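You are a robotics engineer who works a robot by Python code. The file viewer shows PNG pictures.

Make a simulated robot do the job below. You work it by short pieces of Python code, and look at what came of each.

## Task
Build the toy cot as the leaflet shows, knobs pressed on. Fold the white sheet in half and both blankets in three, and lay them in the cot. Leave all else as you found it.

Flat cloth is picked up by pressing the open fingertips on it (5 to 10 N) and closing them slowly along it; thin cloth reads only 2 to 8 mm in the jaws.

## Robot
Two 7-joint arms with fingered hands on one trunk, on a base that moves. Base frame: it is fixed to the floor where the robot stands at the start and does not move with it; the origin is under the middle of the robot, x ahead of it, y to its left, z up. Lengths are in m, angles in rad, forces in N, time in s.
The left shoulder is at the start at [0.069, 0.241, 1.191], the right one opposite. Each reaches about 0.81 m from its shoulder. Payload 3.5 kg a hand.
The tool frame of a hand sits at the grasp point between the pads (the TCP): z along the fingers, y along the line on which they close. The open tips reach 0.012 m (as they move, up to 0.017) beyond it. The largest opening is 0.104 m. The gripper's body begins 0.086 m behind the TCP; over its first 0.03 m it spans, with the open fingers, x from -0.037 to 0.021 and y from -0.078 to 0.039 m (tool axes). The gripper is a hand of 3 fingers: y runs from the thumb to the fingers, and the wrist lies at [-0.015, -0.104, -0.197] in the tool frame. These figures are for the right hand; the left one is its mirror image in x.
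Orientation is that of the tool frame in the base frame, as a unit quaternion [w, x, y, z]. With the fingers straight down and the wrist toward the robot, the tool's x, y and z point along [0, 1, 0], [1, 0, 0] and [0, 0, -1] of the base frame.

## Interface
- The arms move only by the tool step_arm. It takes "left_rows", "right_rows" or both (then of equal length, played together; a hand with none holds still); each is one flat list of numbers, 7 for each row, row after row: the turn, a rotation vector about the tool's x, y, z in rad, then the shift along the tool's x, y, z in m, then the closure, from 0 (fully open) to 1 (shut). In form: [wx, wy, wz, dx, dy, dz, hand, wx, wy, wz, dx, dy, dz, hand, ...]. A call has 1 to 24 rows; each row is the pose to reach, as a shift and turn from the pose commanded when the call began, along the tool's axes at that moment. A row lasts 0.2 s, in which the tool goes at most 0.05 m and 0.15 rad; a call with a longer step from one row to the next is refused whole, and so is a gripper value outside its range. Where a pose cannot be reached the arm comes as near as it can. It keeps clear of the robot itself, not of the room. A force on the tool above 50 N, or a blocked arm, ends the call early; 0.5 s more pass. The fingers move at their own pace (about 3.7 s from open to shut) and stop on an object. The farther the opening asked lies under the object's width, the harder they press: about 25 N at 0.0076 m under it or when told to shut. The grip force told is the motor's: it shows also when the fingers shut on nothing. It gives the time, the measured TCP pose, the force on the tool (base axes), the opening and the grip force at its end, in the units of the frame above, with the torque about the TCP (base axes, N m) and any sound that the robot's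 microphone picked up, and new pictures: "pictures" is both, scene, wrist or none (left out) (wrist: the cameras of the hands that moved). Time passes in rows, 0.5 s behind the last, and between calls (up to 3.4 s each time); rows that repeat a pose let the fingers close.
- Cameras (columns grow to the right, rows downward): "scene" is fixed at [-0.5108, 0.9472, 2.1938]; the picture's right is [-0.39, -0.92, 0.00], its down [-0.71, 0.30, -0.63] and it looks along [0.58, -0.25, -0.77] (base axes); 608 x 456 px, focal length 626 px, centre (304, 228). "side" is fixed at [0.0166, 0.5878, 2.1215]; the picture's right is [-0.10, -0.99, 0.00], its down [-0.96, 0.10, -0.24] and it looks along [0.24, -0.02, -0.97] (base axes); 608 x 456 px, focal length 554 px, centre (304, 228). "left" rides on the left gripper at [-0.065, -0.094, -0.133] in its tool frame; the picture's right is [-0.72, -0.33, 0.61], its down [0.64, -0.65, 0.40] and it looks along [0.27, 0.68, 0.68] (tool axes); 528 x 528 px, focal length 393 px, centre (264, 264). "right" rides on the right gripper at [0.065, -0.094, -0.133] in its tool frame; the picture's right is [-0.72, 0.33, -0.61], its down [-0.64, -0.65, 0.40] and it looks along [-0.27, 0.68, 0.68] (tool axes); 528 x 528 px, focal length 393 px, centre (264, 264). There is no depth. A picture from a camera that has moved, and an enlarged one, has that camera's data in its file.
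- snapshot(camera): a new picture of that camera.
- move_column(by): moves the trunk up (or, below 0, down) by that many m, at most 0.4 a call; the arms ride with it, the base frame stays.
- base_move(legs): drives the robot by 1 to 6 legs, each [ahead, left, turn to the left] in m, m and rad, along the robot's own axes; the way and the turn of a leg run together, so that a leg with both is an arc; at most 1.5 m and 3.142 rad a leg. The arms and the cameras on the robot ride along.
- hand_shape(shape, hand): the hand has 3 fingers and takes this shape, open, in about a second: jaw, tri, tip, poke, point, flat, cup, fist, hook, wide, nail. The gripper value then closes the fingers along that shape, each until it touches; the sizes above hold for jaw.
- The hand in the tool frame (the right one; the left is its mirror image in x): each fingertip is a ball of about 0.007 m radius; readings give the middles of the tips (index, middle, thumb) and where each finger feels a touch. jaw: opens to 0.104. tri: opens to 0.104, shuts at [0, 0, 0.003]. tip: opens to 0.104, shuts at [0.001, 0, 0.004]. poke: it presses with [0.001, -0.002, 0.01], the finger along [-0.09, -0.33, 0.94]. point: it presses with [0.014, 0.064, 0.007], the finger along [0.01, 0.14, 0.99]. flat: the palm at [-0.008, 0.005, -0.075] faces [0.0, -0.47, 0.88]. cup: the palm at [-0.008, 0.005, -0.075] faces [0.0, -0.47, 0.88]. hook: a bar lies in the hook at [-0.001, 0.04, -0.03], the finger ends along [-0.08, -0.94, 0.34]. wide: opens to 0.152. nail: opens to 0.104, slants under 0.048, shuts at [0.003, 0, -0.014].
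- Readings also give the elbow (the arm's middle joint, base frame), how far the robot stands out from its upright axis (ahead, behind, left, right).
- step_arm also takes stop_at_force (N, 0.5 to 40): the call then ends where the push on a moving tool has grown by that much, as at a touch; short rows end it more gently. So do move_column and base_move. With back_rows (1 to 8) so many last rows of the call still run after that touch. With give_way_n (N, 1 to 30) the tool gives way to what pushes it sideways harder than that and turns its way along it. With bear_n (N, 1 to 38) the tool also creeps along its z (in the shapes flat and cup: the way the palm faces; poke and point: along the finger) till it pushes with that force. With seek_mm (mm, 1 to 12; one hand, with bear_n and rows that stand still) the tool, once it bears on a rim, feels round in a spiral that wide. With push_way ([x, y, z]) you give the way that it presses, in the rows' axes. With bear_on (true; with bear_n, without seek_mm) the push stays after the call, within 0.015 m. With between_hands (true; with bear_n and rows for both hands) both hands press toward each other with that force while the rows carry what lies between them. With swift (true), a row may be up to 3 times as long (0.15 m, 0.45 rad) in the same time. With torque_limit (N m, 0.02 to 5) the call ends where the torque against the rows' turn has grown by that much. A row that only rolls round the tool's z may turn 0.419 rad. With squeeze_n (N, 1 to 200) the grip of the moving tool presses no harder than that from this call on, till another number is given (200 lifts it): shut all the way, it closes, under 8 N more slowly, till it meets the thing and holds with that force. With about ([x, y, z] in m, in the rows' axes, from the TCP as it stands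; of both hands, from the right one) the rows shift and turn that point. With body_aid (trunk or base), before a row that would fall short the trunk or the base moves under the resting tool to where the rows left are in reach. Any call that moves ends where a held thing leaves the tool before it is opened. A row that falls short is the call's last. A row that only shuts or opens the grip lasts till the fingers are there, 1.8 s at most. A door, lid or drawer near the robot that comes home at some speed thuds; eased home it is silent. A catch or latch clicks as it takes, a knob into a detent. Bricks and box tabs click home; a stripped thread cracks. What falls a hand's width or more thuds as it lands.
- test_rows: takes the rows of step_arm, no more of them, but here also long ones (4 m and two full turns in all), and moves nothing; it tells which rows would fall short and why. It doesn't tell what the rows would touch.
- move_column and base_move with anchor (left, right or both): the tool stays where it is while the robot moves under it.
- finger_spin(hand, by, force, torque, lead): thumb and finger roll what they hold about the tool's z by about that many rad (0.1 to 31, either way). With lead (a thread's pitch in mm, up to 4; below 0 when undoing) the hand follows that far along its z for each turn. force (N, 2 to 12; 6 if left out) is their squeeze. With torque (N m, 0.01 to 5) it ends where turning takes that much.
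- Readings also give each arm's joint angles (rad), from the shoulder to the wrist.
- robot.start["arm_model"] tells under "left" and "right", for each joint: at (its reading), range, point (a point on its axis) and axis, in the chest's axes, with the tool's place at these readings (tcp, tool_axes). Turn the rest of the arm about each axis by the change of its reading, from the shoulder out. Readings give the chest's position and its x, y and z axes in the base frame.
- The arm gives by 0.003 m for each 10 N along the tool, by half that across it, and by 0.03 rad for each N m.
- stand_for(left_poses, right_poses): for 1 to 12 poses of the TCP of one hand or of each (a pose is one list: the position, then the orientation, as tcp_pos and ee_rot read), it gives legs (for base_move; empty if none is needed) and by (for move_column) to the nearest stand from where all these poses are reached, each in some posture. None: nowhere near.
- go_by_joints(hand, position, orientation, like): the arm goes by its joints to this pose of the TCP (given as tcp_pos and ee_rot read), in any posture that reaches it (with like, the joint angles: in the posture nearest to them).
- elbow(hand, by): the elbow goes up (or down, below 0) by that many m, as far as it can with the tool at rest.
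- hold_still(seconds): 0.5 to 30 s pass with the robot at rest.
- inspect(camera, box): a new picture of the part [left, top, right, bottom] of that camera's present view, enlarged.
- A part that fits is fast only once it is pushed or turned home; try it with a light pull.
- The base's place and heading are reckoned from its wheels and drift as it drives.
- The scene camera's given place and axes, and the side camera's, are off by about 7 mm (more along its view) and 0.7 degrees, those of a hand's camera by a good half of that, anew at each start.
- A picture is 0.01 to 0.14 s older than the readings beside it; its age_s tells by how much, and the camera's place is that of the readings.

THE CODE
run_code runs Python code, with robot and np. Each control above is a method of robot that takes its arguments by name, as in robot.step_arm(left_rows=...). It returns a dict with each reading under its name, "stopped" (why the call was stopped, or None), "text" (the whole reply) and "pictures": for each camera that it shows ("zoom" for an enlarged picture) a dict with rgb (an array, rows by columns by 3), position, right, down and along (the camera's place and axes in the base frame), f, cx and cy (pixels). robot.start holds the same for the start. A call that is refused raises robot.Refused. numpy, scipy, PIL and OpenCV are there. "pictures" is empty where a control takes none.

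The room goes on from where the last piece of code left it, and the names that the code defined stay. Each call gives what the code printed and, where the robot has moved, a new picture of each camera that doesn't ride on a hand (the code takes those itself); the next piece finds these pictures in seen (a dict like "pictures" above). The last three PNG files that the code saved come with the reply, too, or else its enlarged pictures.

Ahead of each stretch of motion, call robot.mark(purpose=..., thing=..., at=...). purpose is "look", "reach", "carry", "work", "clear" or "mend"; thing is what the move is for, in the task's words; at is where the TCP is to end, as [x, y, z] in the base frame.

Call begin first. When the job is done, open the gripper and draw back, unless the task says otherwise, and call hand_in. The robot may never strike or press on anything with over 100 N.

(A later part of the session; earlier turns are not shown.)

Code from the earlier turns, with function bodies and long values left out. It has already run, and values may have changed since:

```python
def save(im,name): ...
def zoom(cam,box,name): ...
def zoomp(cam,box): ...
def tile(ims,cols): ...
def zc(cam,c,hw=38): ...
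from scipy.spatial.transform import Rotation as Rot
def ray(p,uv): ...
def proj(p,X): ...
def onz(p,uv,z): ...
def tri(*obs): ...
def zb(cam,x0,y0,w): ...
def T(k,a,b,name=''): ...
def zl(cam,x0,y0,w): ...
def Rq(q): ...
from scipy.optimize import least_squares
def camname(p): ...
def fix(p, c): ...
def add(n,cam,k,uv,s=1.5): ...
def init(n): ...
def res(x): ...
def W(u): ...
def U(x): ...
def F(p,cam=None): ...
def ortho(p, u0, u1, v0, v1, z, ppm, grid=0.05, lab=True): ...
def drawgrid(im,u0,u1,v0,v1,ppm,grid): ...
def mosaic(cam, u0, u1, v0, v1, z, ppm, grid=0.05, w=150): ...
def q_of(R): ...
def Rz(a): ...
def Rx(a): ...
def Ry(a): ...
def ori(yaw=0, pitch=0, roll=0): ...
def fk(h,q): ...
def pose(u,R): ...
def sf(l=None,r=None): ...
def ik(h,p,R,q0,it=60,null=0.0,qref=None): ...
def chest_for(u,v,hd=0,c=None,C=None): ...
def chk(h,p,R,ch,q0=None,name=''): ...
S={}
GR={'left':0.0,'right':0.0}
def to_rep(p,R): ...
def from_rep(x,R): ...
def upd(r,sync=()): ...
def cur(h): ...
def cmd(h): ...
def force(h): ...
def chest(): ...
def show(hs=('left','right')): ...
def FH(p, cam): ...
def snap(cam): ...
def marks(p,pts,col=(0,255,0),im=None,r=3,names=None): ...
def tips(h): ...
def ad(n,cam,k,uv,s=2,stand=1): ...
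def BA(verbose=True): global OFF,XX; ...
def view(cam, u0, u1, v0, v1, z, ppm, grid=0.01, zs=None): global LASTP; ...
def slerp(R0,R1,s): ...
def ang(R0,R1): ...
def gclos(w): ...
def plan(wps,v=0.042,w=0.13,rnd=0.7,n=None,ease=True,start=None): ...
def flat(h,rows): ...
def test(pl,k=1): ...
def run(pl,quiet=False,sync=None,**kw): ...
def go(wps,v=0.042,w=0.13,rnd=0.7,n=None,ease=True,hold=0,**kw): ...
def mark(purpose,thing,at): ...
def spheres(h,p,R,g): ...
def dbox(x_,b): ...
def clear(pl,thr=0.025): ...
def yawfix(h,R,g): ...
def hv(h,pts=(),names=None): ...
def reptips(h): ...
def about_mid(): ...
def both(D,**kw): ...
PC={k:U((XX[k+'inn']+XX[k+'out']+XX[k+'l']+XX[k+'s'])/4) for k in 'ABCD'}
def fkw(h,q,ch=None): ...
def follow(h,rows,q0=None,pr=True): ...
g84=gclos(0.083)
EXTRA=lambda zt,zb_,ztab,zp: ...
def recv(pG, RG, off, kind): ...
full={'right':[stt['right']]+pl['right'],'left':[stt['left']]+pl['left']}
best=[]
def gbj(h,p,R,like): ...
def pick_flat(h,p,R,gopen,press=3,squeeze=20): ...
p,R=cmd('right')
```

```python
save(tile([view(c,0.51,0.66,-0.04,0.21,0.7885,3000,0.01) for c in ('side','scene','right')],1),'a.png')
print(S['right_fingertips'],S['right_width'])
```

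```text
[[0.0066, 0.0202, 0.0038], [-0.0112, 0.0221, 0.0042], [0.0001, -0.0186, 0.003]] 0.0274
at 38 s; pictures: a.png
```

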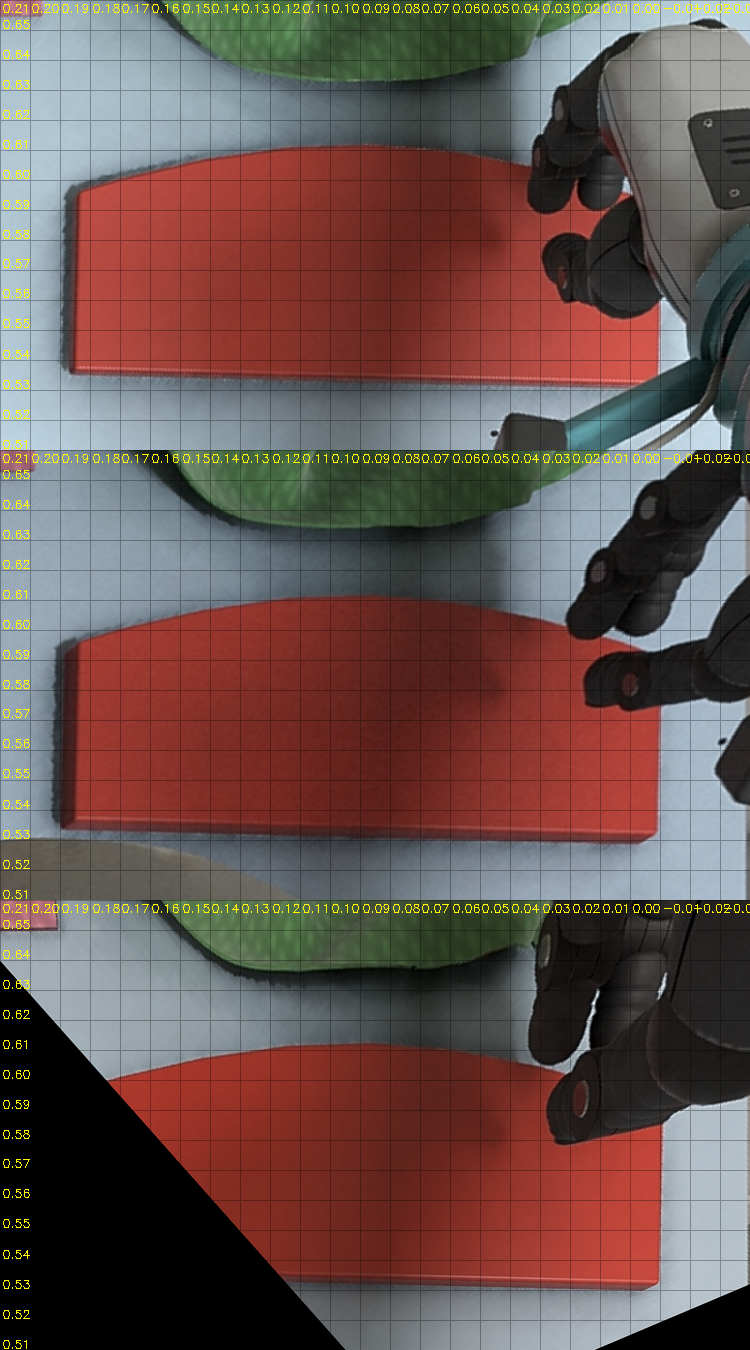

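```python
mark('mend','red end board',[0.5733,0.0885,0.791])
g89=gclos(0.087)
R=ori(-1.4)
r=go({'right':[([0.5735,0.08,0.828],R,g89),([0.5735,0.0885,0.815],R,g89)]},n=9,quiet=True)
r=go({'right':[([0.5735,0.0885,0.794],R,g89)]},v=0.012)
pp,RR=cmd('right')
r=run({'right':[(pp,RR,g89)]*4},bear_n=13);print(tips('right'))
pp,RR=cmd('right')
r=run({'right':[(pp,RR,1.0)]*2},bear_n=13,squeeze_n=14);print(tips('right'),S['right_fingertips'])
save(tile([zl('right',150,230,240)['rgb'],view('right',0.52,0.66,0.04,0.2,0.7885,3700,0.01)],2),'a.png')
```

```text
t 41.5 stopped None
  right p [0.5733 0.0883 0.7935] err mm [-0.2 -0.2 -0.5] deg [-0.2 -0.1  0.1] F [-0.7  0.4  0.6] w 0.0871 g 0.1 q [ 0.32  0.97 -0.22  1.45  0.94 -0.86  0.07] elb [0.19 0.09 1.02]
  | right joints allow a turn about the tool's z of: [2.443, -1.047]
t 42.8 stopped None
  right p [0.5754 0.0887 0.7905] err mm [0. 0. 0.] deg [0. 0. 0.] F [-3.5  0.2 13.2] w 0.0858 g 0.2 q [ 0.32  0.96 -0.23  1.44  0.94 -0.84  0.06] elb [0.19 0.09 1.02]
  | left_mean force: [0.08, -0.45, -0.54]
  | right_mean force: [-1.86, -0.67, 9.11]
  | right_touch: [-, [-0.0087, 0.0501, 0.0118], [0.0025, -0.0575, 0.01]]
  | right joints allow a turn about the tool's z of: [2.269, -1.047]
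[[0.6255 0.0934 0.7873]
 [0.6238 0.0762 0.787 ]
 [0.5233 0.0903 0.7869]]
t 45.3 stopped None
  right p [0.5759 0.0881 0.7908] err mm [0. 0. 0.] deg [0. 0. 0.] F [-2.7 -0.1 13.1] w 0.07 g 13.8 q [ 0.34  0.96 -0.23  1.43  0.94 -0.84  0.06] elb [0.19 0.09 1.02]
  | left_mean force: [0.19, -0.42, -0.56]
  | right_mean force: [-1.39, -0.5, 13.17]
  | right_touch: [[0.0081, 0.0383, 0.0074], [-0.0103, 0.0382, 0.007], [0.0017, -0.0438, 0.0041]]
  | right joints allow a turn about the tool's z of: [2.269, -1.047]
[[0.6166 0.0927 0.7871]
 [0.6165 0.0762 0.7876]
 [0.5294 0.0891 0.7875]] [[0.0055, 0.0405, 0.0041], [-0.011, 0.0408, 0.0037], [-0.0001, -0.0465, 0.0029]]
at 45 s; pictures: scene, side, a.png
```

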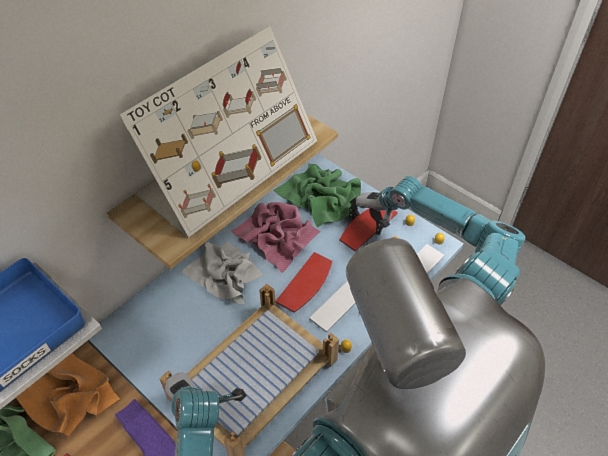

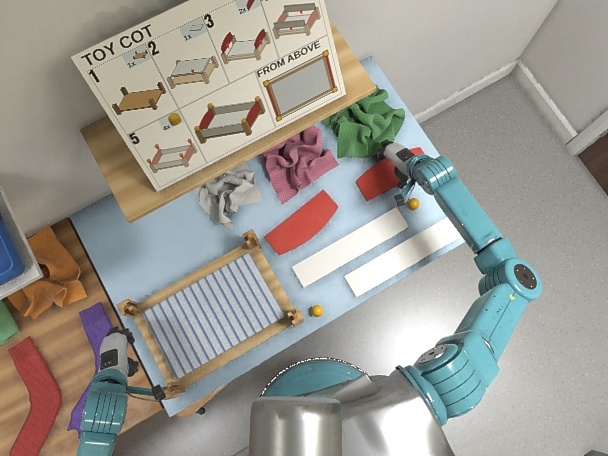

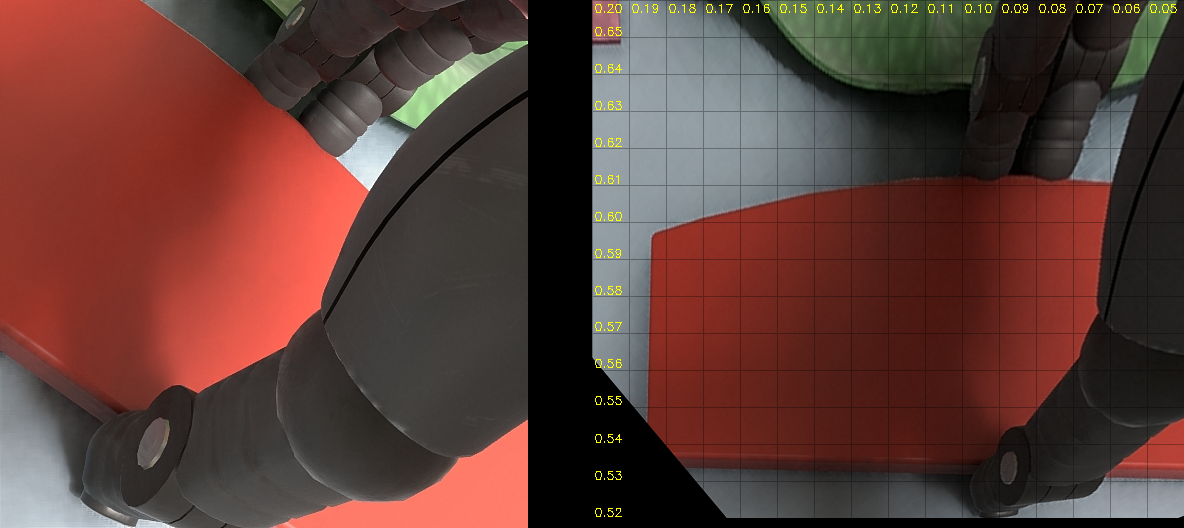

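```python
mark('carry','red end board',[0.475,0.809,0.88])
p,R=cmd('right')
r=go({'right':[(p+[0,0,0.014],),(p+[-0.002,0.003,0.05],)]},v=[0.005,0.015],rnd=0.3)
print(S['right_fingertips'])
save(tile([zl('right',150,230,240)['rgb'],hv('right')],2),'a.png')
```

```text
t 46.9 stopped None
  right p [0.5717 0.0912 0.8331] err mm [0. 0. 0.] deg [0. 0. 0.] F [-0.8 -0.3 -1.8] w 0.0701 g 13.3 q [ 0.32  1.04 -0.19  1.55  0.96 -0.94  0.13] elb [0.19 0.08 1.04]
  | right_touch: [[0.0052, 0.0364, 0.0041], [-0.0115, 0.0365, 0.005], [-0.0009, -0.0404, 0.003]]
  | right joints allow a turn about the tool's z of: [2.618, -1.222]
[[0.0057, 0.0404, 0.0046], [-0.0114, 0.0409, 0.0038], [0.0003, -0.046, 0.0024]]
at 47 s; pictures: scene, side, a.png
```

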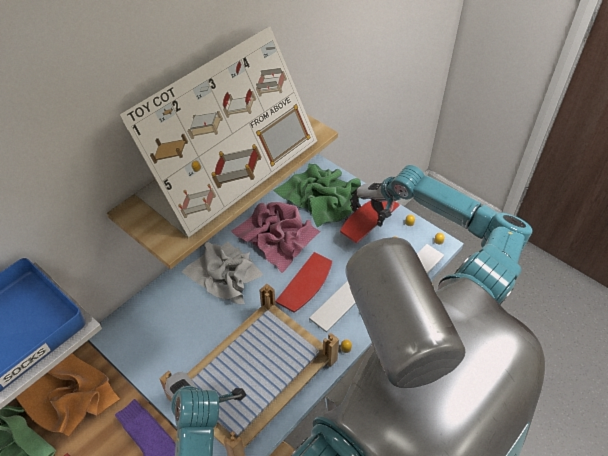

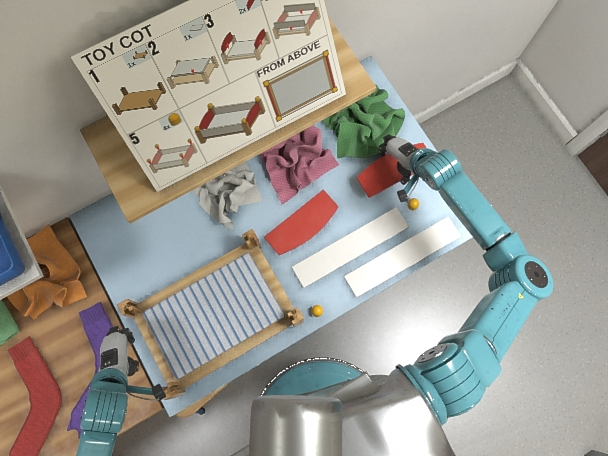

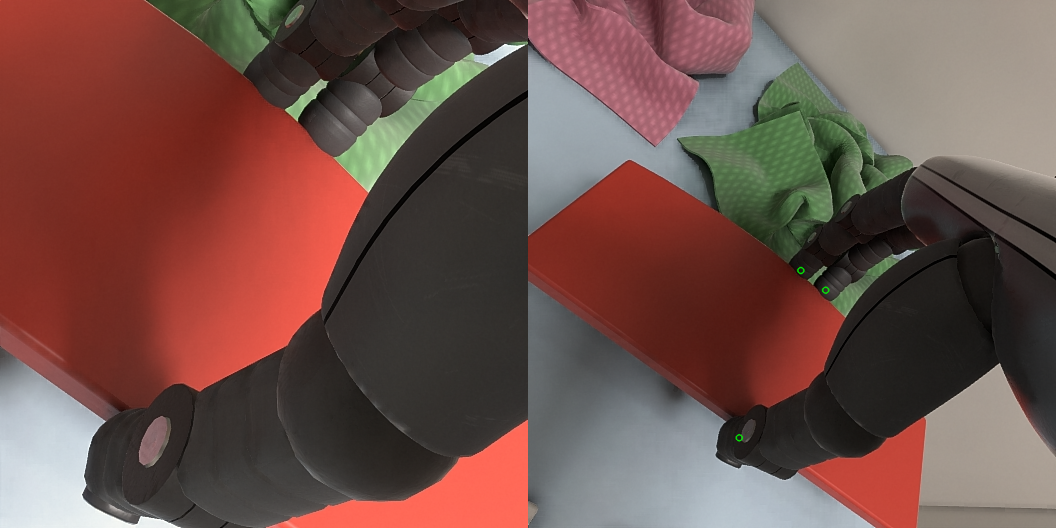

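```python
upd(S,('left','right'))
pG=np.array([0.51,0.42,0.965]);RG=ori(90,45)
pR,RR_=recv(pG,RG,[0.052,0.016,0.0065],'far');print(pR)
pl=plan({'right':[([0.55,0.16,0.875],ori(20,5)),([0.52,0.32,0.94],ori(60,28)),(pG,RG)],
         'left':[([0.475,0.78,0.97],ori(-30,5),gclos(0.04)),([0.465,0.62,1.02],ori(-65,28)),(pR-0.05*RR_[:,2],RR_)]},v=0.035,w=0.11)
clear(pl,0.04)
pl2={h:pl[h]+[(pR,RR_,pl[h][-1][2]) if h=='left' else pl[h][-1]] for h in pl};clear(pl2,0.04)
t=test(pl2)
if t.startswith('every'):
    run(pl)
    def boardpts(p,R,c=(0,-0.0415,0.0065),L=0.195,H=0.06):
        return [p+R@(np.array(c)+[sx*L/2,y_,sz*0.004]) for sx in(-1,1) for y_ in(0,H) for sz in(-1,1)]
    bp=boardpts(*cur('right'))
    def vz(cam,center,w):
        p0=F(snap(cam));uv=proj(p0,W(center));uv=np.clip(uv,[w/2,w*0.375],[608-w/2,456-w*0.375]);return F(zb(cam,int(uv[0]-w/2),int(uv[1]-w*0.375),w))
    save(tile([hv('left',bp),hv('right',bp),marks(vz('side',pG,140),bp),marks(vz('scene',pG,140),bp)],2),'a.png')
```

```text
[0.458  0.4359 0.9717]
rows 18 close: {'hands': (0.037, 'tip', 'fing', 17)}
rows 19 close: {'hands': (0.0154, 'tip', 'fing', 18)}
test: every row is in reach
left fingertips at the last pose, as now bent (base frame): [[0.23, 0.577, 0.987], [0.246, 0.584, 0.987], [0.221, 0.613, 0.951]]
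right fingertips at the last pose, as now bent (base frame): [[0.263, 0.632, 0.991], [0.279, 0.639, 0.991], [0.294, 0.577, 0.93]]
t 51.0 stopped None
  right p [0.5105 0.42   0.9652] err mm [0.5 0.  0.2] deg [ 0.3 -0.2 -0.1] F [-1.7 -0.1 -1. ] w 0.0706 g 13.9 q [ 0.55  0.64 -0.26  1.59  2.09 -1.39 -1.28] elb [0.25 0.16 0.98]
  left p [0.4578 0.4712 1.0076] err mm [-0.2 -0.1  0.6] deg [-0.1  0.1 -0.1] F [-1.3  0.2 -2.3] w 0.0398 g 0.0 q [ 0.68  0.22 -0.69  1.87  1.48 -0.96 -0.74] elb [0.3  0.87 0.95]
  | right_touch: [[0.0064, 0.0364, 0.0053], [-0.0111, 0.0361, 0.0038], [0.0005, -0.0417, 0.0038]]
  | left joints allow a turn about the tool's z of: [2.967, -1.222]
  | right joints allow a turn about the tool's z of: [1.047, -2.094]
at 51 s; pictures: scene, side, a.png
```

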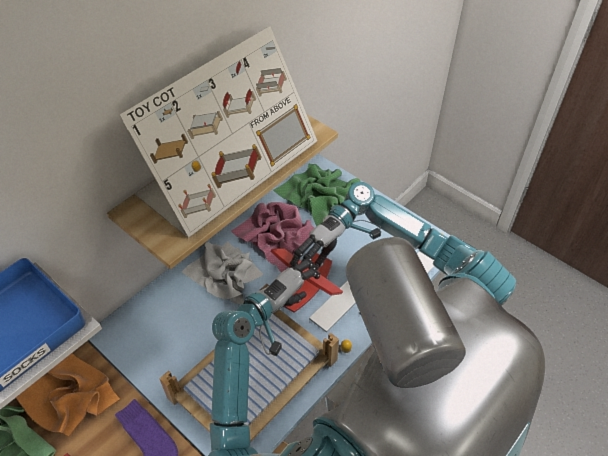

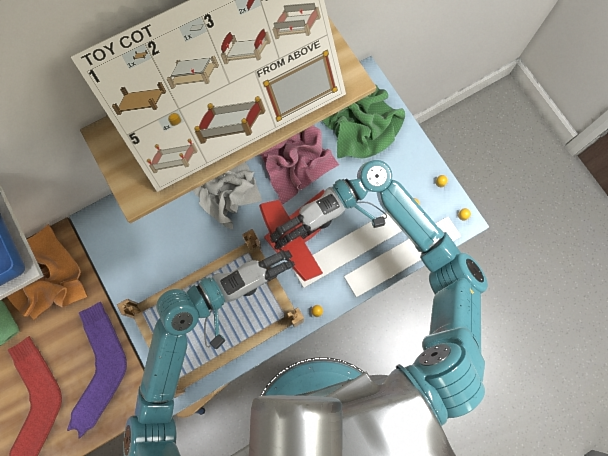

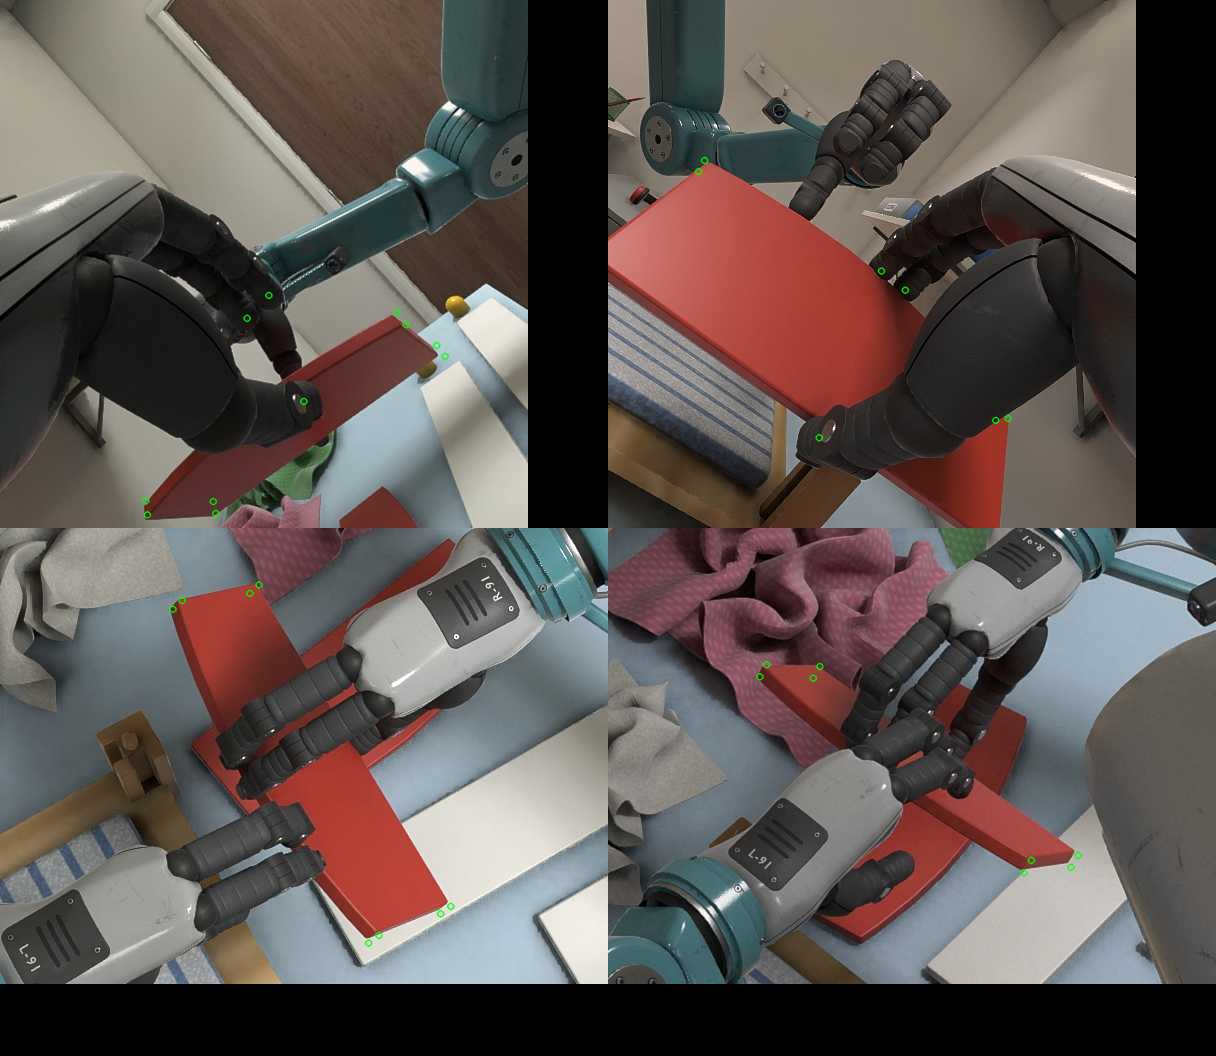

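```python
pR2=pR+np.array([0.001,0,0])+RG[:,2]*0.0008
go({'left':[(pR2,RR_)]},v=0.02,quiet=True)
r=run({'left':[(pR2,RR_,1.0)]},squeeze_n=200);show(('right',))
```

```text
t 54.6 stopped stopped in row 1 (right hand): the held thing left the tool; the commanded pose is now the measured one
  left p [0.4591 0.4367 0.9708] err mm [0. 0. 0.] deg [0. 0. 0.] F [-1.1  0.4 -2.3] w 0.0034 g 24.9 q [ 0.72  0.2  -0.84  1.75  1.51 -0.81 -0.83] elb [0.31 0.86 0.95]
  | left_mean force: [-1.21, -0.25, -1.87]
  | left_touch: [[-0.0069, 0.0017, 0.0033], [0.0123, 0.0003, 0.003], [-0.0007, -0.0075, 0.0029]]
  | right_mean force: [-1.42, -0.81, -0.77]
  | left joints allow a turn about the tool's z of: [2.793, -1.047]
  | stopped in row 1 (right hand): the held thing left the tool; the commanded pose is now the measured one
t 54.6 stopped stopped in row 1 (right hand): the held thing left the tool; the commanded pose is now the measured one
  right p [0.5106 0.4198 0.9653] err mm [ 0.6 -0.2  0.3] deg [ 0.3 -0.1 -0.2] F [-1.8 -0.4  0.1] w 0.0365 g 0.0 q [ 0.55  0.65 -0.25  1.59  2.1  -1.39 -1.27] elb [0.25 0.16 0.98]
  | left_mean force: [-1.21, -0.25, -1.87]
  | left_touch: [[-0.0069, 0.0017, 0.0033], [0.0123, 0.0003, 0.003], [-0.0007, -0.0075, 0.0029]]
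  | right_mean force: [-1.42, -0.81, -0.77]
  | left joints allow a turn about the tool's z of: [2.793, -1.047]
  | stopped in row 1 (right hand): the held thing left the tool; the commanded pose is now the measured one
at 55 s; pictures: scene, side
```

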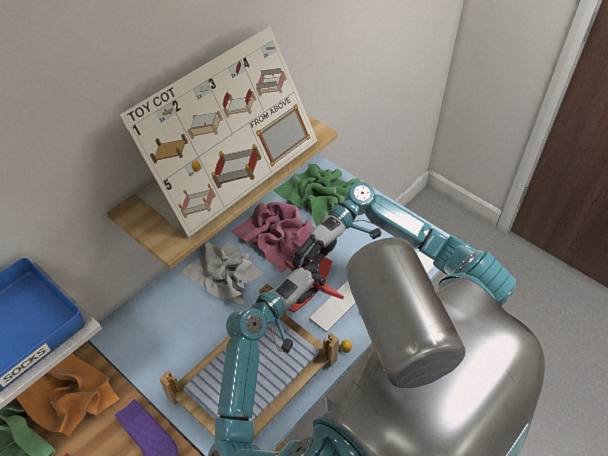

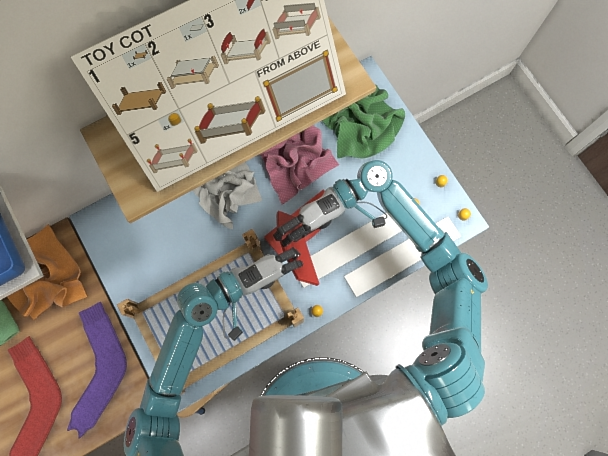

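```python
print(S['left_fingertips'],S['right_fingertips'])
A1=vz('side',pG+[-0.01,0,0],120);B1=vz('scene',pG+[-0.01,0,0],120);L2=FH(snap('left'),'left');R2=FH(snap('right'),'right')
save(tile([L2['rgb'],R2['rgb'],A1['rgb'],B1['rgb']],2),'a.png')
```

```text
[[-0.0067, 0.0055, 0.0026], [0.012, 0.0039, 0.0028], [-0.0015, -0.0125, 0.0031]] [[0.006, 0.0213, 0.0042], [-0.0113, 0.0272, 0.0026], [0.0011, -0.02, 0.0016]]
at 56 s; pictures: a.png
```

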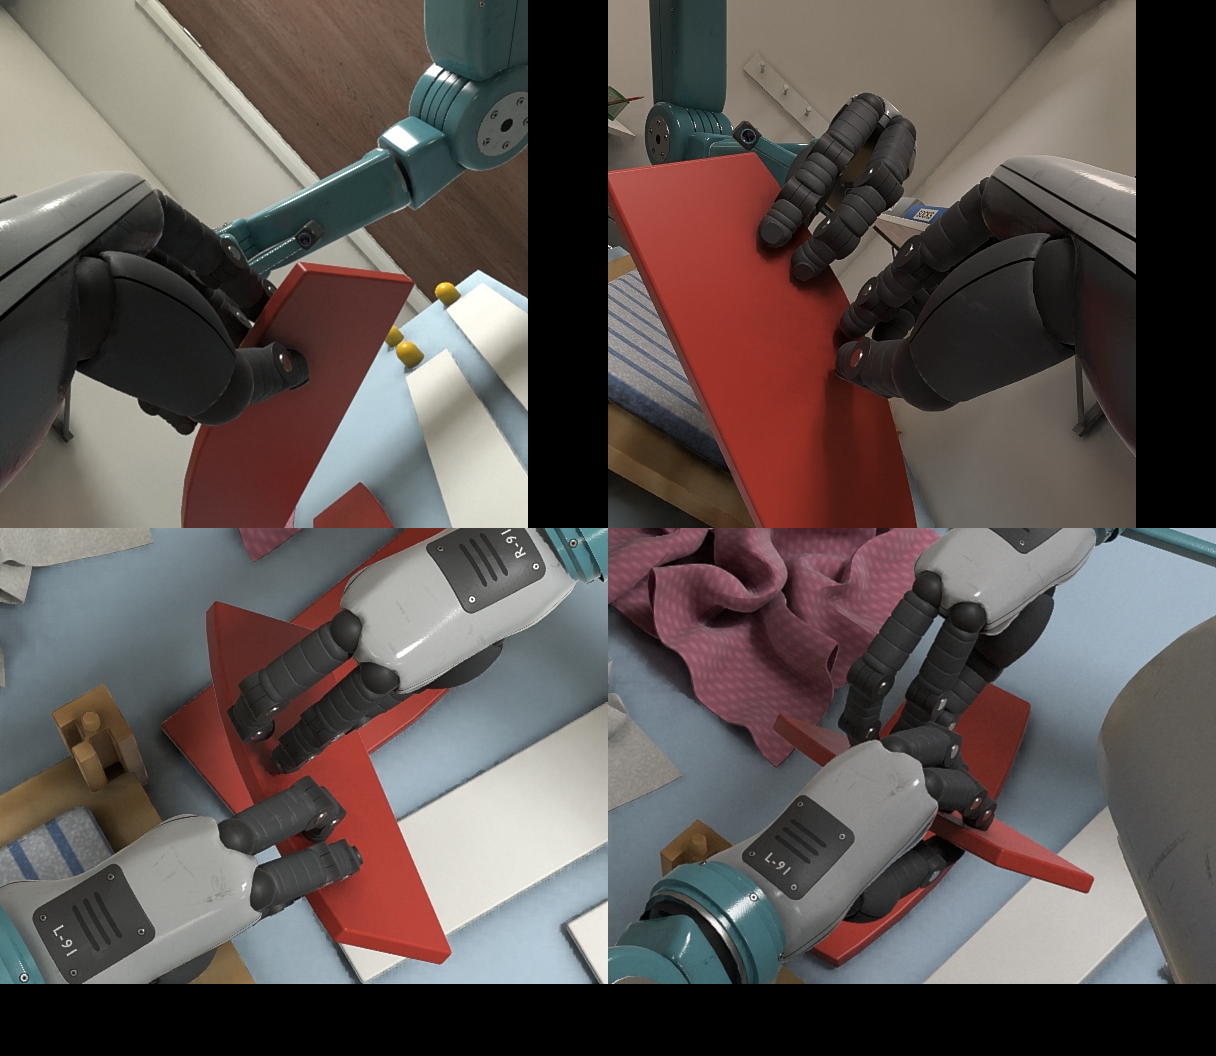

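```python
# board frame: x along the length, y from the straight edge up, z along the normal; origin mid straight edge
def fitpose(obs,p0,R0,wt=None):
    def res(x):
        R=Rot.from_rotvec(x[3:]).as_matrix()@R0;r=[]
        for pic,m,uv in obs:
            X=W(p0+x[:3]+R@np.array(m));d=(X-pic['position'])@np.array(pic['along'])
            r+=list((proj(pic,X)-uv)*d/pic['f']*1000)
        return np.r_[r,x[:3]*1,x[3:]*0.1]
    s=least_squares(res,np.zeros(6),loss='soft_l1');print('res mm',np.round(s.fun[:-6],1))
    return p0+s.x[:3],Rot.from_rotvec(s.x[3:]).as_matrix()@R0
hl=0.097;H0=0.0595;t_=0.0036
o_=[(A1,(hl,H0,-t_),(357,401)),(A1,(hl,H0,t_),(341,416)),(A1,(hl,0,-t_),(451,423)),(A1,(hl,0,t_),(443,435)),(A1,(-hl,H0,-t_),(215,73)),(A1,(-hl,H0,t_),(207,82)),
(B1,(hl,H0,-t_),(395,323)),(B1,(hl,H0,t_),(392,338)),(B1,(hl,0,-t_),(485,348)),(B1,(hl,0,t_),(482,364)),(B1,(-hl,H0,-t_),(171,187)),(B1,(-hl,H0,t_),(166,200)),
(L2,(hl,H0,t_),(302,274)),(L2,(hl,0,t_),(414,284)),(R2,(hl,H0,-t_),(147,153)),(R2,(hl,0,-t_),(4,171))]
pB,RB=fitpose(o_,pG+RG@[0,-0.0415,0.0065],RG)
def rel(h,p,R):
    ph,Rh=cur(h);return Rh.T@(p-ph),Rh.T@R
pr_,Rr_=rel('left',pB,RB);print(pr_,Rr_)
print('TCP in board frame',RB.T@(cur('left')[0]-pB),[RB.T@(t-pB) for t in tips('left')])
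print('right tips in board frame',[RB.T@(t-pB) for t in tips('right')])
```

```text
res mm [-4.7  0.2 -2.3 -1.4  1.1  0.5  0.2 -0.1  0.2 -0.2 -0.1  0.6 -0.1 -0.4 -1.5 -0.6  1.2  0.5 -0.1 -0.3 -0.3 -0.3 -0.5 -0.2  1.9 -1.5  0.5 -1.2  0.4  0.3 -1.8
  0.8]
[ 0.0251 -0.0138  0.073 ] [[-0.8854  0.4326 -0.17  ]
 [ 0.1939  0.0113 -0.981 ]
 [-0.4225 -0.9015 -0.0938]]
TCP in board frame [ 0.0558  0.0551 -0.0025] [array([ 0.0617,  0.0499, -0.007 ]), array([ 0.0447,  0.0578, -0.0086]), array([0.0534, 0.0515, 0.0098])]
right tips in board frame [array([ 0.0186,  0.0799, -0.0137]), array([ 0.0061,  0.0927, -0.0177]), array([-0.0028,  0.0448, -0.0207])]
at 56 s; pictures: none, as the robot has not moved
```

```python
upd(S,('left','right'));GR['right']=1.0
HB=(pr_,Rr_)
def hand_for(pb,Rb,HB):
    R=Rb@HB[1].T;return pb-R@HB[0],R
RBt=np.array([[-1,0,0],[0,0,1],[0,1,0.]]).T
cL=(PC['C']+PC['D'])/2
pH,RH=hand_for(np.array([cL[0],cL[1],0.925]),RBt,HB);print(pH,RH)
pF,_=hand_for(np.array([cL[0],cL[1],0.822]),RBt,HB);clear({'left':[(pF,RH,0.95),(pF+[0,0,0.01],RH,0.8)]},0.03)
pl_,Rl_=cmd('left');pg,Rg=cmd('right')
g87=gclos(0.087)
pl=plan({'left':[(pl_+[0,0.004,0.0],Rl_),(pl_+[-0.01,0.12,0.04],slerp(Rl_,RH,0.5)),(pH+[0,-0.08,0.02],RH),(pH,RH)],
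         'right':[(pg-0.04*Rg[:,2],Rg,g87),([0.52,0.33,0.98],ori(65,28)),([0.55,0.33,0.91],ori(25,6)),([0.5648,0.3544,0.85],ori(9.5))]},v=[0.015,0.035,0.035,0.03],w=0.11,rnd=0.5)
clear(pl,0.03);t=test(pl)
if t.startswith('every'):
    run(pl)
    def bpts(p,R,L=0.194,H=0.0595): return [p+R@np.array([sx*L/2,y_,sz*0.0036]) for sx in(-1,1) for y_ in(0,H) for sz in(-1,1)]
    def held(h,HB): 
        p,R=cur(h);return p+R@HB[0],R@HB[1]
    bp=bpts(*held('left',HB));cB=np.mean(bp,0)
    A1=vz('side',cB,136);B1=vz('scene',cB,136);L2=FH(snap('left'),'left')
    save(tile([marks(L2,bp),hv('right',bp),marks(A1,bp),marks(B1,bp)],2),'a.png')
```

```text
[0.4195 0.8066 0.9801] [[ 0.8854 -0.1939  0.4225]
 [-0.17   -0.981  -0.0938]
 [ 0.4326  0.0113 -0.9015]]
rows 2 close: {('left', 'C'): (0.0033, 'fing', 0), ('left', 'plate'): (0.0269, 'tip', 0)}
rows 19 close: {'hands': (0.0083, 'fing', 'fing', 0)}
test: every row is in reach
left fingertips at the last pose, as now bent (base frame): [[0.036, 0.913, 0.974], [0.052, 0.919, 0.983], [0.036, 0.931, 0.977]]
right fingertips at the last pose, as now bent (base frame): [[0.358, 0.575, 0.846], [0.373, 0.564, 0.846], [0.348, 0.561, 0.847]]
t 60.2 stopped None
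  left p [0.4202 0.807  0.9805] err mm [0.7 0.3 0.4] deg [0.2 0.3 0.2] F [-1.6 -0.2 -1.1] w 0.0025 g 25.1 q [ 0.55  1.45 -0.47  2.39  1.8  -0.91 -1.17] elb [0.17 1.12 1.16]
  right p [0.5645 0.3546 0.8503] err mm [-0.3  0.2  0.3] deg [0.1 0.1 0. ] F [-0.7  0.1  0.3] w 0.0887 g 0.0 q [ 0.54  0.69 -0.55  1.99  0.5  -1.34  0.55] elb [0.25 0.16 0.98]
  | left_touch: [[-0.0035, -0.0029, 0.0016], [0.0121, 0.0036, 0.0028], [0.0081, -0.008, 0.0027]]
  | left joints allow a turn about the tool's z of: [2.618, -0.349]
  | right joints allow a turn about the tool's z of: [1.745, -3.491]
at 60 s; pictures: scene, side, a.png
```

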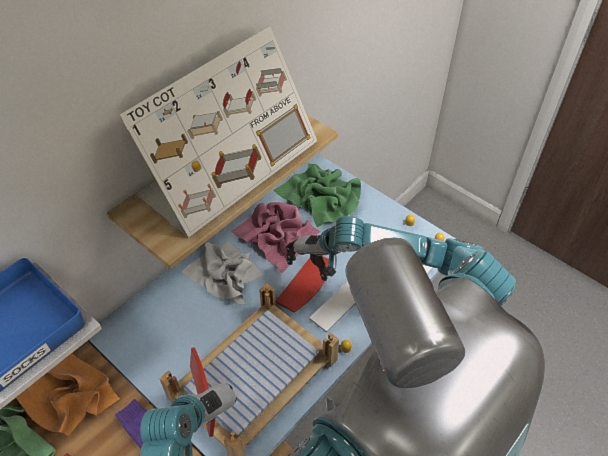

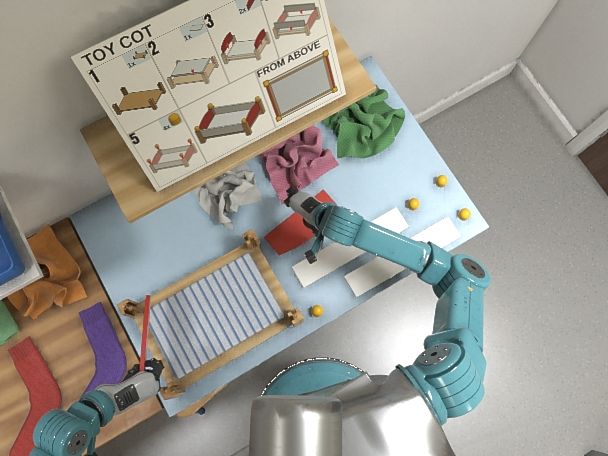

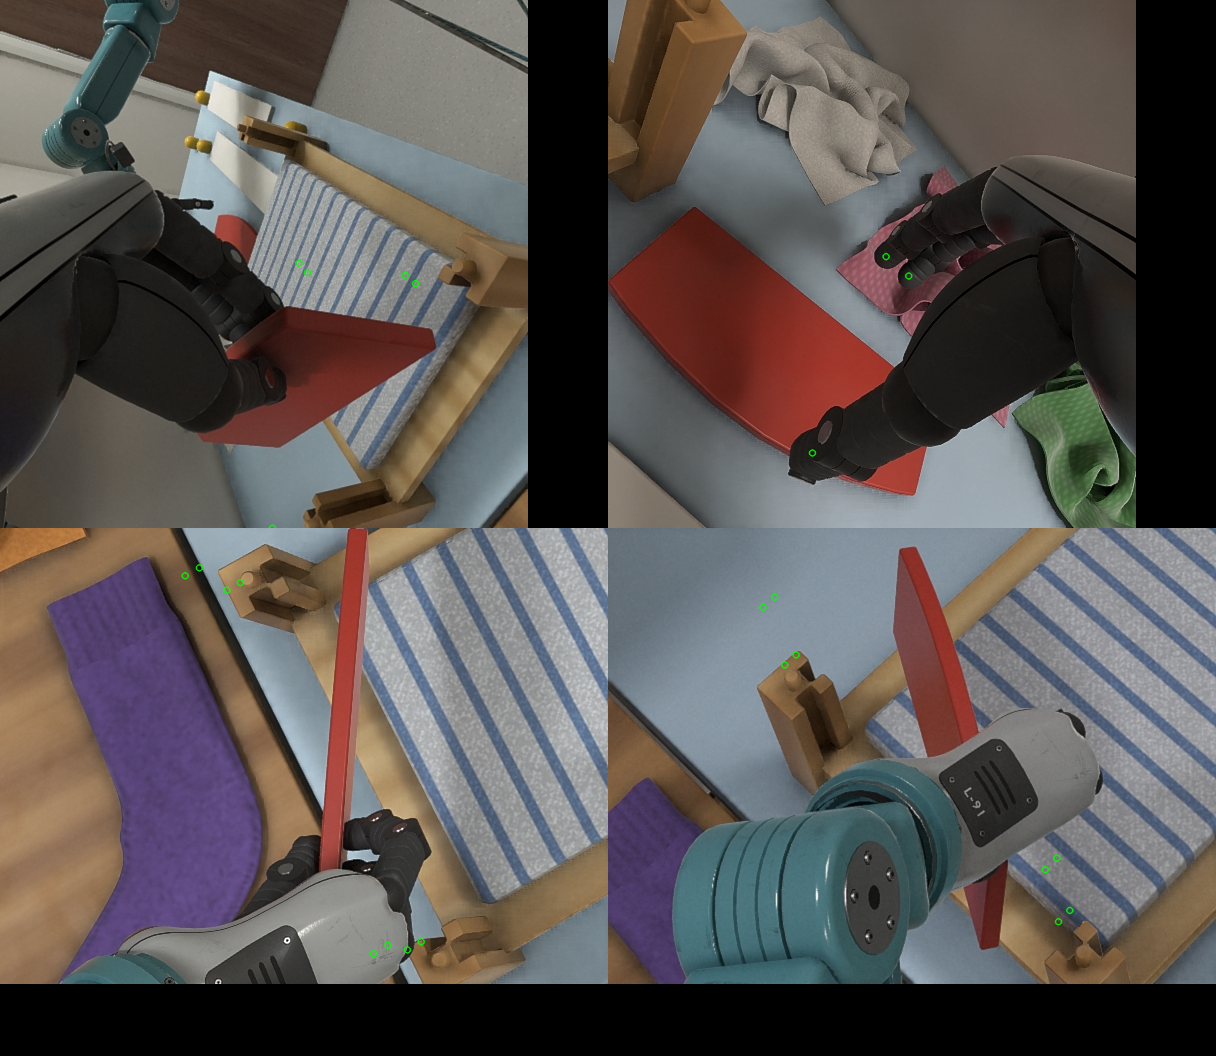

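```python
print(S['left_fingertips'])
A1=vz('side',cB+[0,-0.02,0],160);B1=vz('scene',cB+[0,-0.02,0],136);L2=FH(zl('left',170,230,280),'left')
save(tile([L2['rgb'],A1['rgb'],B1['rgb']],3),'a.png')
```

```text
[[-0.0065, 0.0014, 0.0018], [0.0112, 0.0071, 0.004], [0.01, -0.0123, 0.0011]]
at 60 s; pictures: a.png
```

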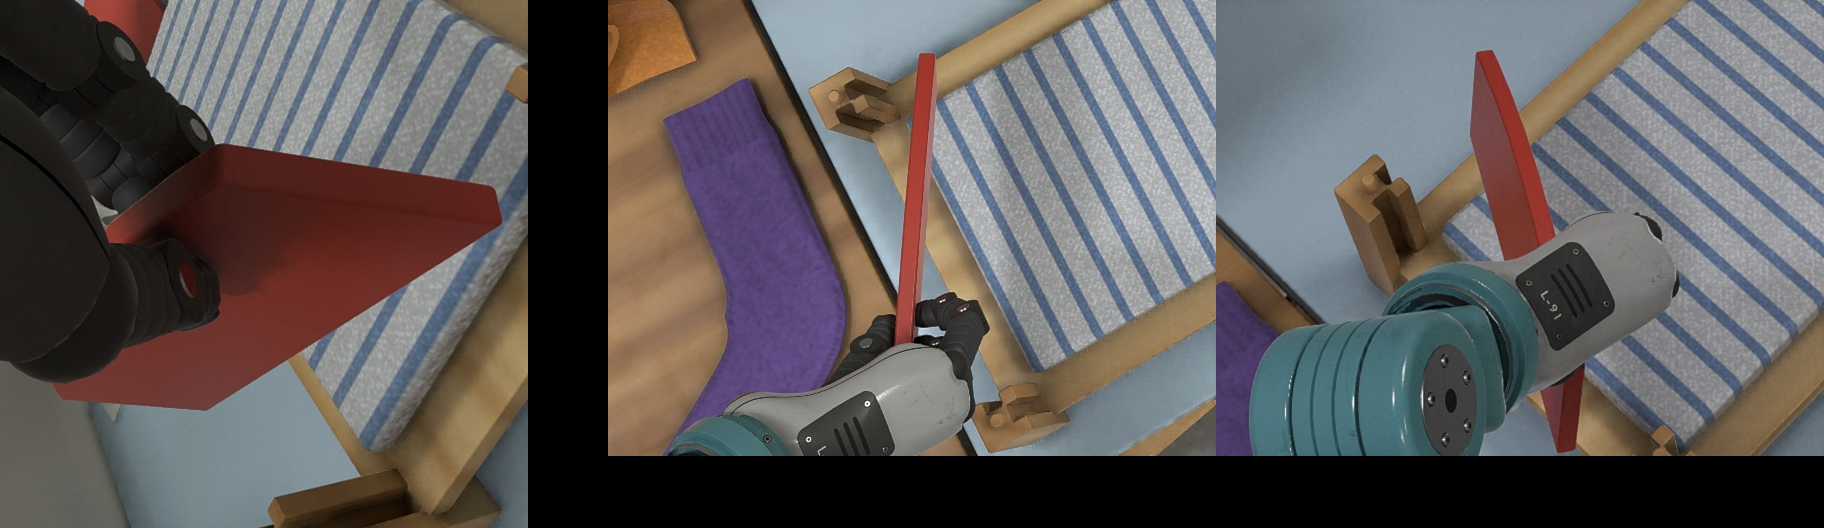

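```python
o_=[(L2,(hl,H0,-t_),(219,143)),(L2,(hl,H0,t_),(218,185)),(L2,(hl,0,-t_),(493,185)),(L2,(hl,0,t_),(504,223)),(L2,(-hl,0,t_),(207,410)),(L2,(-hl,H0,t_),(60,400)),
(A1,(-hl,H0,t_),(312,53)),(A1,(-hl,H0,-t_),(327,55)),(B1,(-hl,H0,t_),(260,52)),(B1,(-hl,H0,-t_),(277,50)),(B1,(-hl,0,t_),(254,135)),(B1,(hl,0,t_),(342,452)),(B1,(hl,0,-t_),(358,449))]
pB,RB=fitpose(o_,*held('left',HB));HB=rel('left',pB,RB);print(pB,RB,HB,sep='\n')
print('TCP in board frame',RB.T@(cur('left')[0]-pB),[RB.T@(t-pB) for t in tips('left')])
pH,RH=hand_for(np.array([cL[0],cL[1],0.895]),RBt,HB);print(pH,RH)
pF,_=hand_for(np.array([cL[0],cL[1],0.822]),RBt,HB);clear({'left':[(pF,RH,0.95),(pF+[0,0,0.01],RH,0.8)]},0.03)
pl=plan({'left':[(pH+[0,0,0.02],RH),(pH,RH)]},v=0.012,w=0.07);test(pl);o=follow('left',pl['left']+[(pF,RH,1)])
```

```text
res mm [-0.6  0.7 -0.4 -0.6  0.6  1.8  0.   0.9 -0.   0.3  0.  -1.2  0.3  0.1 -0.6 -0.8  0.2 -0.  -1.  -0.1  0.3  0.1  1.9  0.5  1.7  0.4]
[0.4706 0.8011 0.9217]
[[-0.8711  0.0661  0.4866]
 [ 0.4473 -0.3023  0.8418]
 [ 0.2027  0.9509  0.2337]]
(array([ 0.0206, -0.0044,  0.0748]), array([[-0.7626,  0.5159,  0.3902],
       [-0.271 ,  0.2931, -0.9169],
       [-0.5874, -0.8049, -0.0837]]))
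TCP in board frame [ 0.0585  0.0509 -0.0058] [array([ 0.062 ,  0.0465, -0.0098]), array([ 0.0457,  0.0555, -0.0083]), array([0.0536, 0.0515, 0.0093])]
[0.4167 0.8033 0.9459] [[ 0.7626  0.271   0.5874]
 [ 0.3902 -0.9169 -0.0837]
 [ 0.5159  0.2931 -0.8049]]
rows 2 close: {('left', 'C'): (-0.0016, 'thumb', 1), ('left', 'plate'): (0.0234, 'tip', 0)}
test: left hand would fall short: row 7, 8, 9, 10, 11, 12 (row 7: joint 4 at its end (1 is at the shoulder); short by 0.003 m and 0.105 rad; the last pose is in reach with the trunk moved by 0.05 m; with body_aid the robot looks for a place from which the rows are in reach)
left fingertips at the last pose, as now bent (base frame): [[0.036, 0.911, 0.941], [0.05, 0.918, 0.95], [0.036, 0.931, 0.947]]
left q..,err,elbow
[[ 0.52  1.48 -0.47  2.4   1.8  -0.85 -1.17  0.    0.16  1.12  1.16]
 [ 0.44  1.61 -0.51  2.45  1.78 -0.59 -1.12  0.    0.15  1.12  1.2 ]
 [ 0.4   1.71 -0.59  2.49  1.64 -0.35 -0.97  0.01  0.14  1.12  1.22]
 [ 0.45  1.75 -0.75  2.49  1.15 -0.19 -0.48  0.04  0.13  1.12  1.23]
 [ 0.86  1.73 -1.23  2.49  0.48 -0.21  0.14  0.06  0.12  1.12  1.21]
 [ 1.01  1.69 -1.47  2.49  0.12 -0.22  0.43  0.05  0.12  1.12  1.2 ]
 [ 1.01  1.52 -1.73  2.41 -0.72 -0.27  1.09  0.    0.15  1.12  1.16]]
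at 60 s; pictures: scene, side
```

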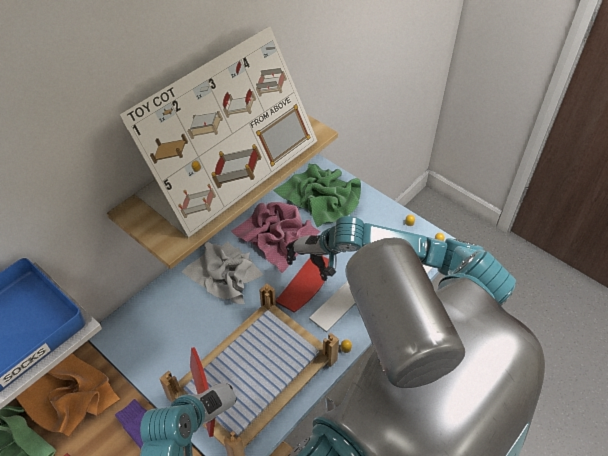

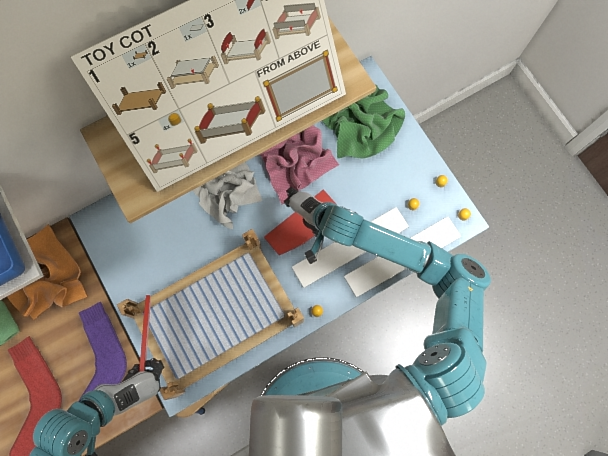

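```python
def follow(h,rows,q0=None,pr=True,ch=None):
    c,C=ch or chest();q=np.array(S[h+'_joint angles']) if q0 is None else np.array(q0);o=[]
    for p,R,g_ in rows:
        q,e=ik(h,C.T@(p-c),C.T@R,q,it=24,null=0.06);o.append(np.r_[q,e,fkw(h,q,(c,C))[2][3]])
    o=np.array(o)
    if pr: print(h,'q..,err,elbow');print(np.round(o[::-1][::max(1,len(o)//4)][::-1],2))
    return o
c,C=chest()
rows=[cmd('left')+(1,)]+pl['left']+[(pF+[0,0,0.03],RH,1),(pF,RH,1)]
for n,chh in (('up .1',(c+[-0.02,0,0.1],C@Ry(-3))),('back .08',(c+[-0.08,0,0],C))):
    print(n);follow('left',rows,ch=chh)
cR=(PC['A']+PC['B'])/2;dv=np.array([0,cR[1]-cL[1],0])
pl_r=plan({'left':[(pH+dv*0.5+[0,0,0.04],slerp(cmd('left')[1],RH,0.5)),(pH+dv+[0,0,0.02],RH),(pH+dv,RH),(pF+dv,RH)]},v=0.03,w=0.07)
print('right end');follow('left',pl_r['left']);test(pl_r)
```

```text
up .1
left q..,err,elbow
[[ 0.32  1.32 -0.64  2.24  1.57 -0.69 -1.28  0.    0.15  1.11  1.21]
 [ 0.18  1.39 -0.65  2.29  1.39 -0.39 -1.07  0.    0.13  1.11  1.22]
 [-0.1   1.37 -0.48  2.33  0.81 -0.22 -0.5   0.    0.12  1.11  1.22]
 [-0.28  1.24 -0.36  2.3   0.59 -0.21 -0.37  0.    0.09  1.1   1.18]
 [-0.12  1.12 -0.64  2.05  0.57 -0.07 -0.49  0.    0.1   1.08  1.14]]
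back .08
left q..,err,elbow
[[ 0.69  1.14 -0.49  2.13  1.67 -1.1  -1.15  0.    0.14  1.09  1.09]
 [ 0.51  1.24 -0.43  2.23  1.57 -0.83 -1.    0.    0.11  1.1   1.1 ]
 [ 0.32  1.33 -0.38  2.32  1.33 -0.57 -0.72  0.    0.09  1.11  1.11]
 [ 0.19  1.31 -0.36  2.34  1.08 -0.46 -0.51  0.    0.08  1.11  1.1 ]
 [ 0.14  1.19 -0.5   2.19  1.   -0.34 -0.66  0.    0.07  1.09  1.06]]
right end
left q..,err,elbow
[[ 0.69  1.09 -0.63  2.49  1.22 -1.04 -0.54  0.03  0.23  1.08  1.07]
 [ 0.8   0.58 -0.98  2.49  0.54 -1.35 -0.07  0.04  0.3   0.96  0.99]
 [ 0.76  0.19 -1.27  2.35  0.01 -1.44  0.12  0.    0.31  0.85  0.95]
 [ 0.6   0.25 -1.35  2.16 -0.2  -1.15  0.17  0.    0.26  0.87  0.93]]
test: left hand would fall short: row 4, 5, 6, 7, 8, 9, 10, 11, 12, 13, 14, 15, 16 (row 4: joint 4 at its end (1 is at the shoulder); short by 0.029 m and 0.052 rad; the last pose is in reach with the trunk moved by 0.05 m; with body_aid the robot looks for a place from which the rows are in reach)
left fingertips at the last pose, as now bent (base frame): [[0.169, 0.619, 0.868], [0.182, 0.627, 0.877], [0.168, 0.639, 0.874]]
at 60 s; pictures: scene, side
```

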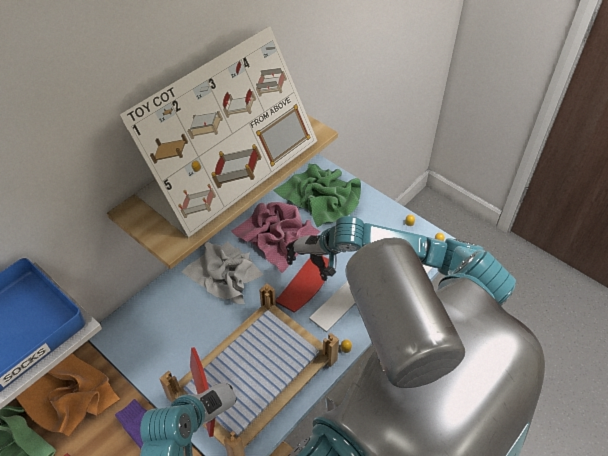

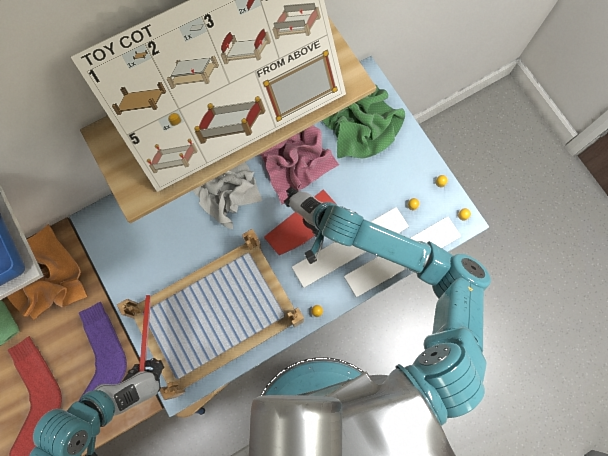

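```python
before=view('right',0.50,0.64,0.25,0.47,0.7885,4000,0)
r=upd(robot.base_move(legs=[[-0.08,0,0]],anchor='both'),('left','right'));show()
print(chest()[0],S['robot x, y, heading'])
after=view('right',0.50,0.64,0.25,0.47,0.7885,4000,0)
save(tile([drawgrid(before,0.5,0.64,0.25,0.47,4000,0.01),drawgrid(after,0.5,0.64,0.25,0.47,4000,0.01)],1),'b.png')
pl=plan({'left':[(pH+[0,0,0.022],RH),(pH+[0,0,0.01],RH)]},v=0.012,w=0.08);t=test(pl)
if t.startswith('every'):
    run(pl);print(S['left_fingertips'])
    bp=bpts(*held('left',HB));cB=np.mean(bp,0)
    A1=vz('side',cB,136);B1=vz('scene',cB,136);L2=FH(snap('left'),'left')
    save(tile([marks(L2,bp),marks(A1,bp),marks(B1,bp)],3),'a.png')
```

```text
t 62.5 stopped None
  left p [0.4184 0.8073 0.9794] err mm [0. 0. 0.] deg [0. 0. 0.] F [-1.   0.5 -1.2] w 0.0032 g 25.9 q [ 0.78  1.12 -0.55  2.09  1.7  -1.18 -1.21] elb [0.15 1.08 1.09]
  right p [0.564  0.3549 0.85  ] err mm [0. 0. 0.] deg [0. 0. 0.] F [-1.3 -0.1 -0.1] w 0.0887 g 0.0 q [ 0.75  0.55 -0.59  1.63  0.54 -1.26  0.4 ] elb [0.22 0.19 0.99]
  | left_touch: [[-0.0079, 0.0022, 0.0026], [0.01, -0.0016, 0.0014], [0.0021, -0.0075, 0.0027]]
[0.0272 0.5772 1.1937] [-0.2677, 0.5281, 0.429]
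test: every row is in reach
left fingertips at the last pose, as now bent (base frame): [[0.039, 0.907, 0.952], [0.047, 0.92, 0.961], [0.031, 0.925, 0.95]]
t 64.9 stopped None
  left p [0.4161 0.8031 0.9561] err mm [-0.7 -0.1  0.3] deg [-0.1  0.1 -0.3] F [-1.3  0.4 -0.7] w 0.0034 g 25.1 q [ 0.25  1.34 -0.41  2.34  1.1  -0.44 -0.5 ] elb [0.08 1.11 1.12]
  | left_touch: [[-0.0075, 0.0009, 0.0036], [0.0096, -0.001, 0.0015], [0.0007, -0.0082, 0.0029]]
  | left joints allow a turn about the tool's z of: [4.189, -0.698]
[[-0.0067, 0.0057, 0.0027], [0.0106, 0.003, 0.0028], [0.0, -0.0131, 0.0024]]
at 65 s; pictures: scene, side, b.png, a.png
```

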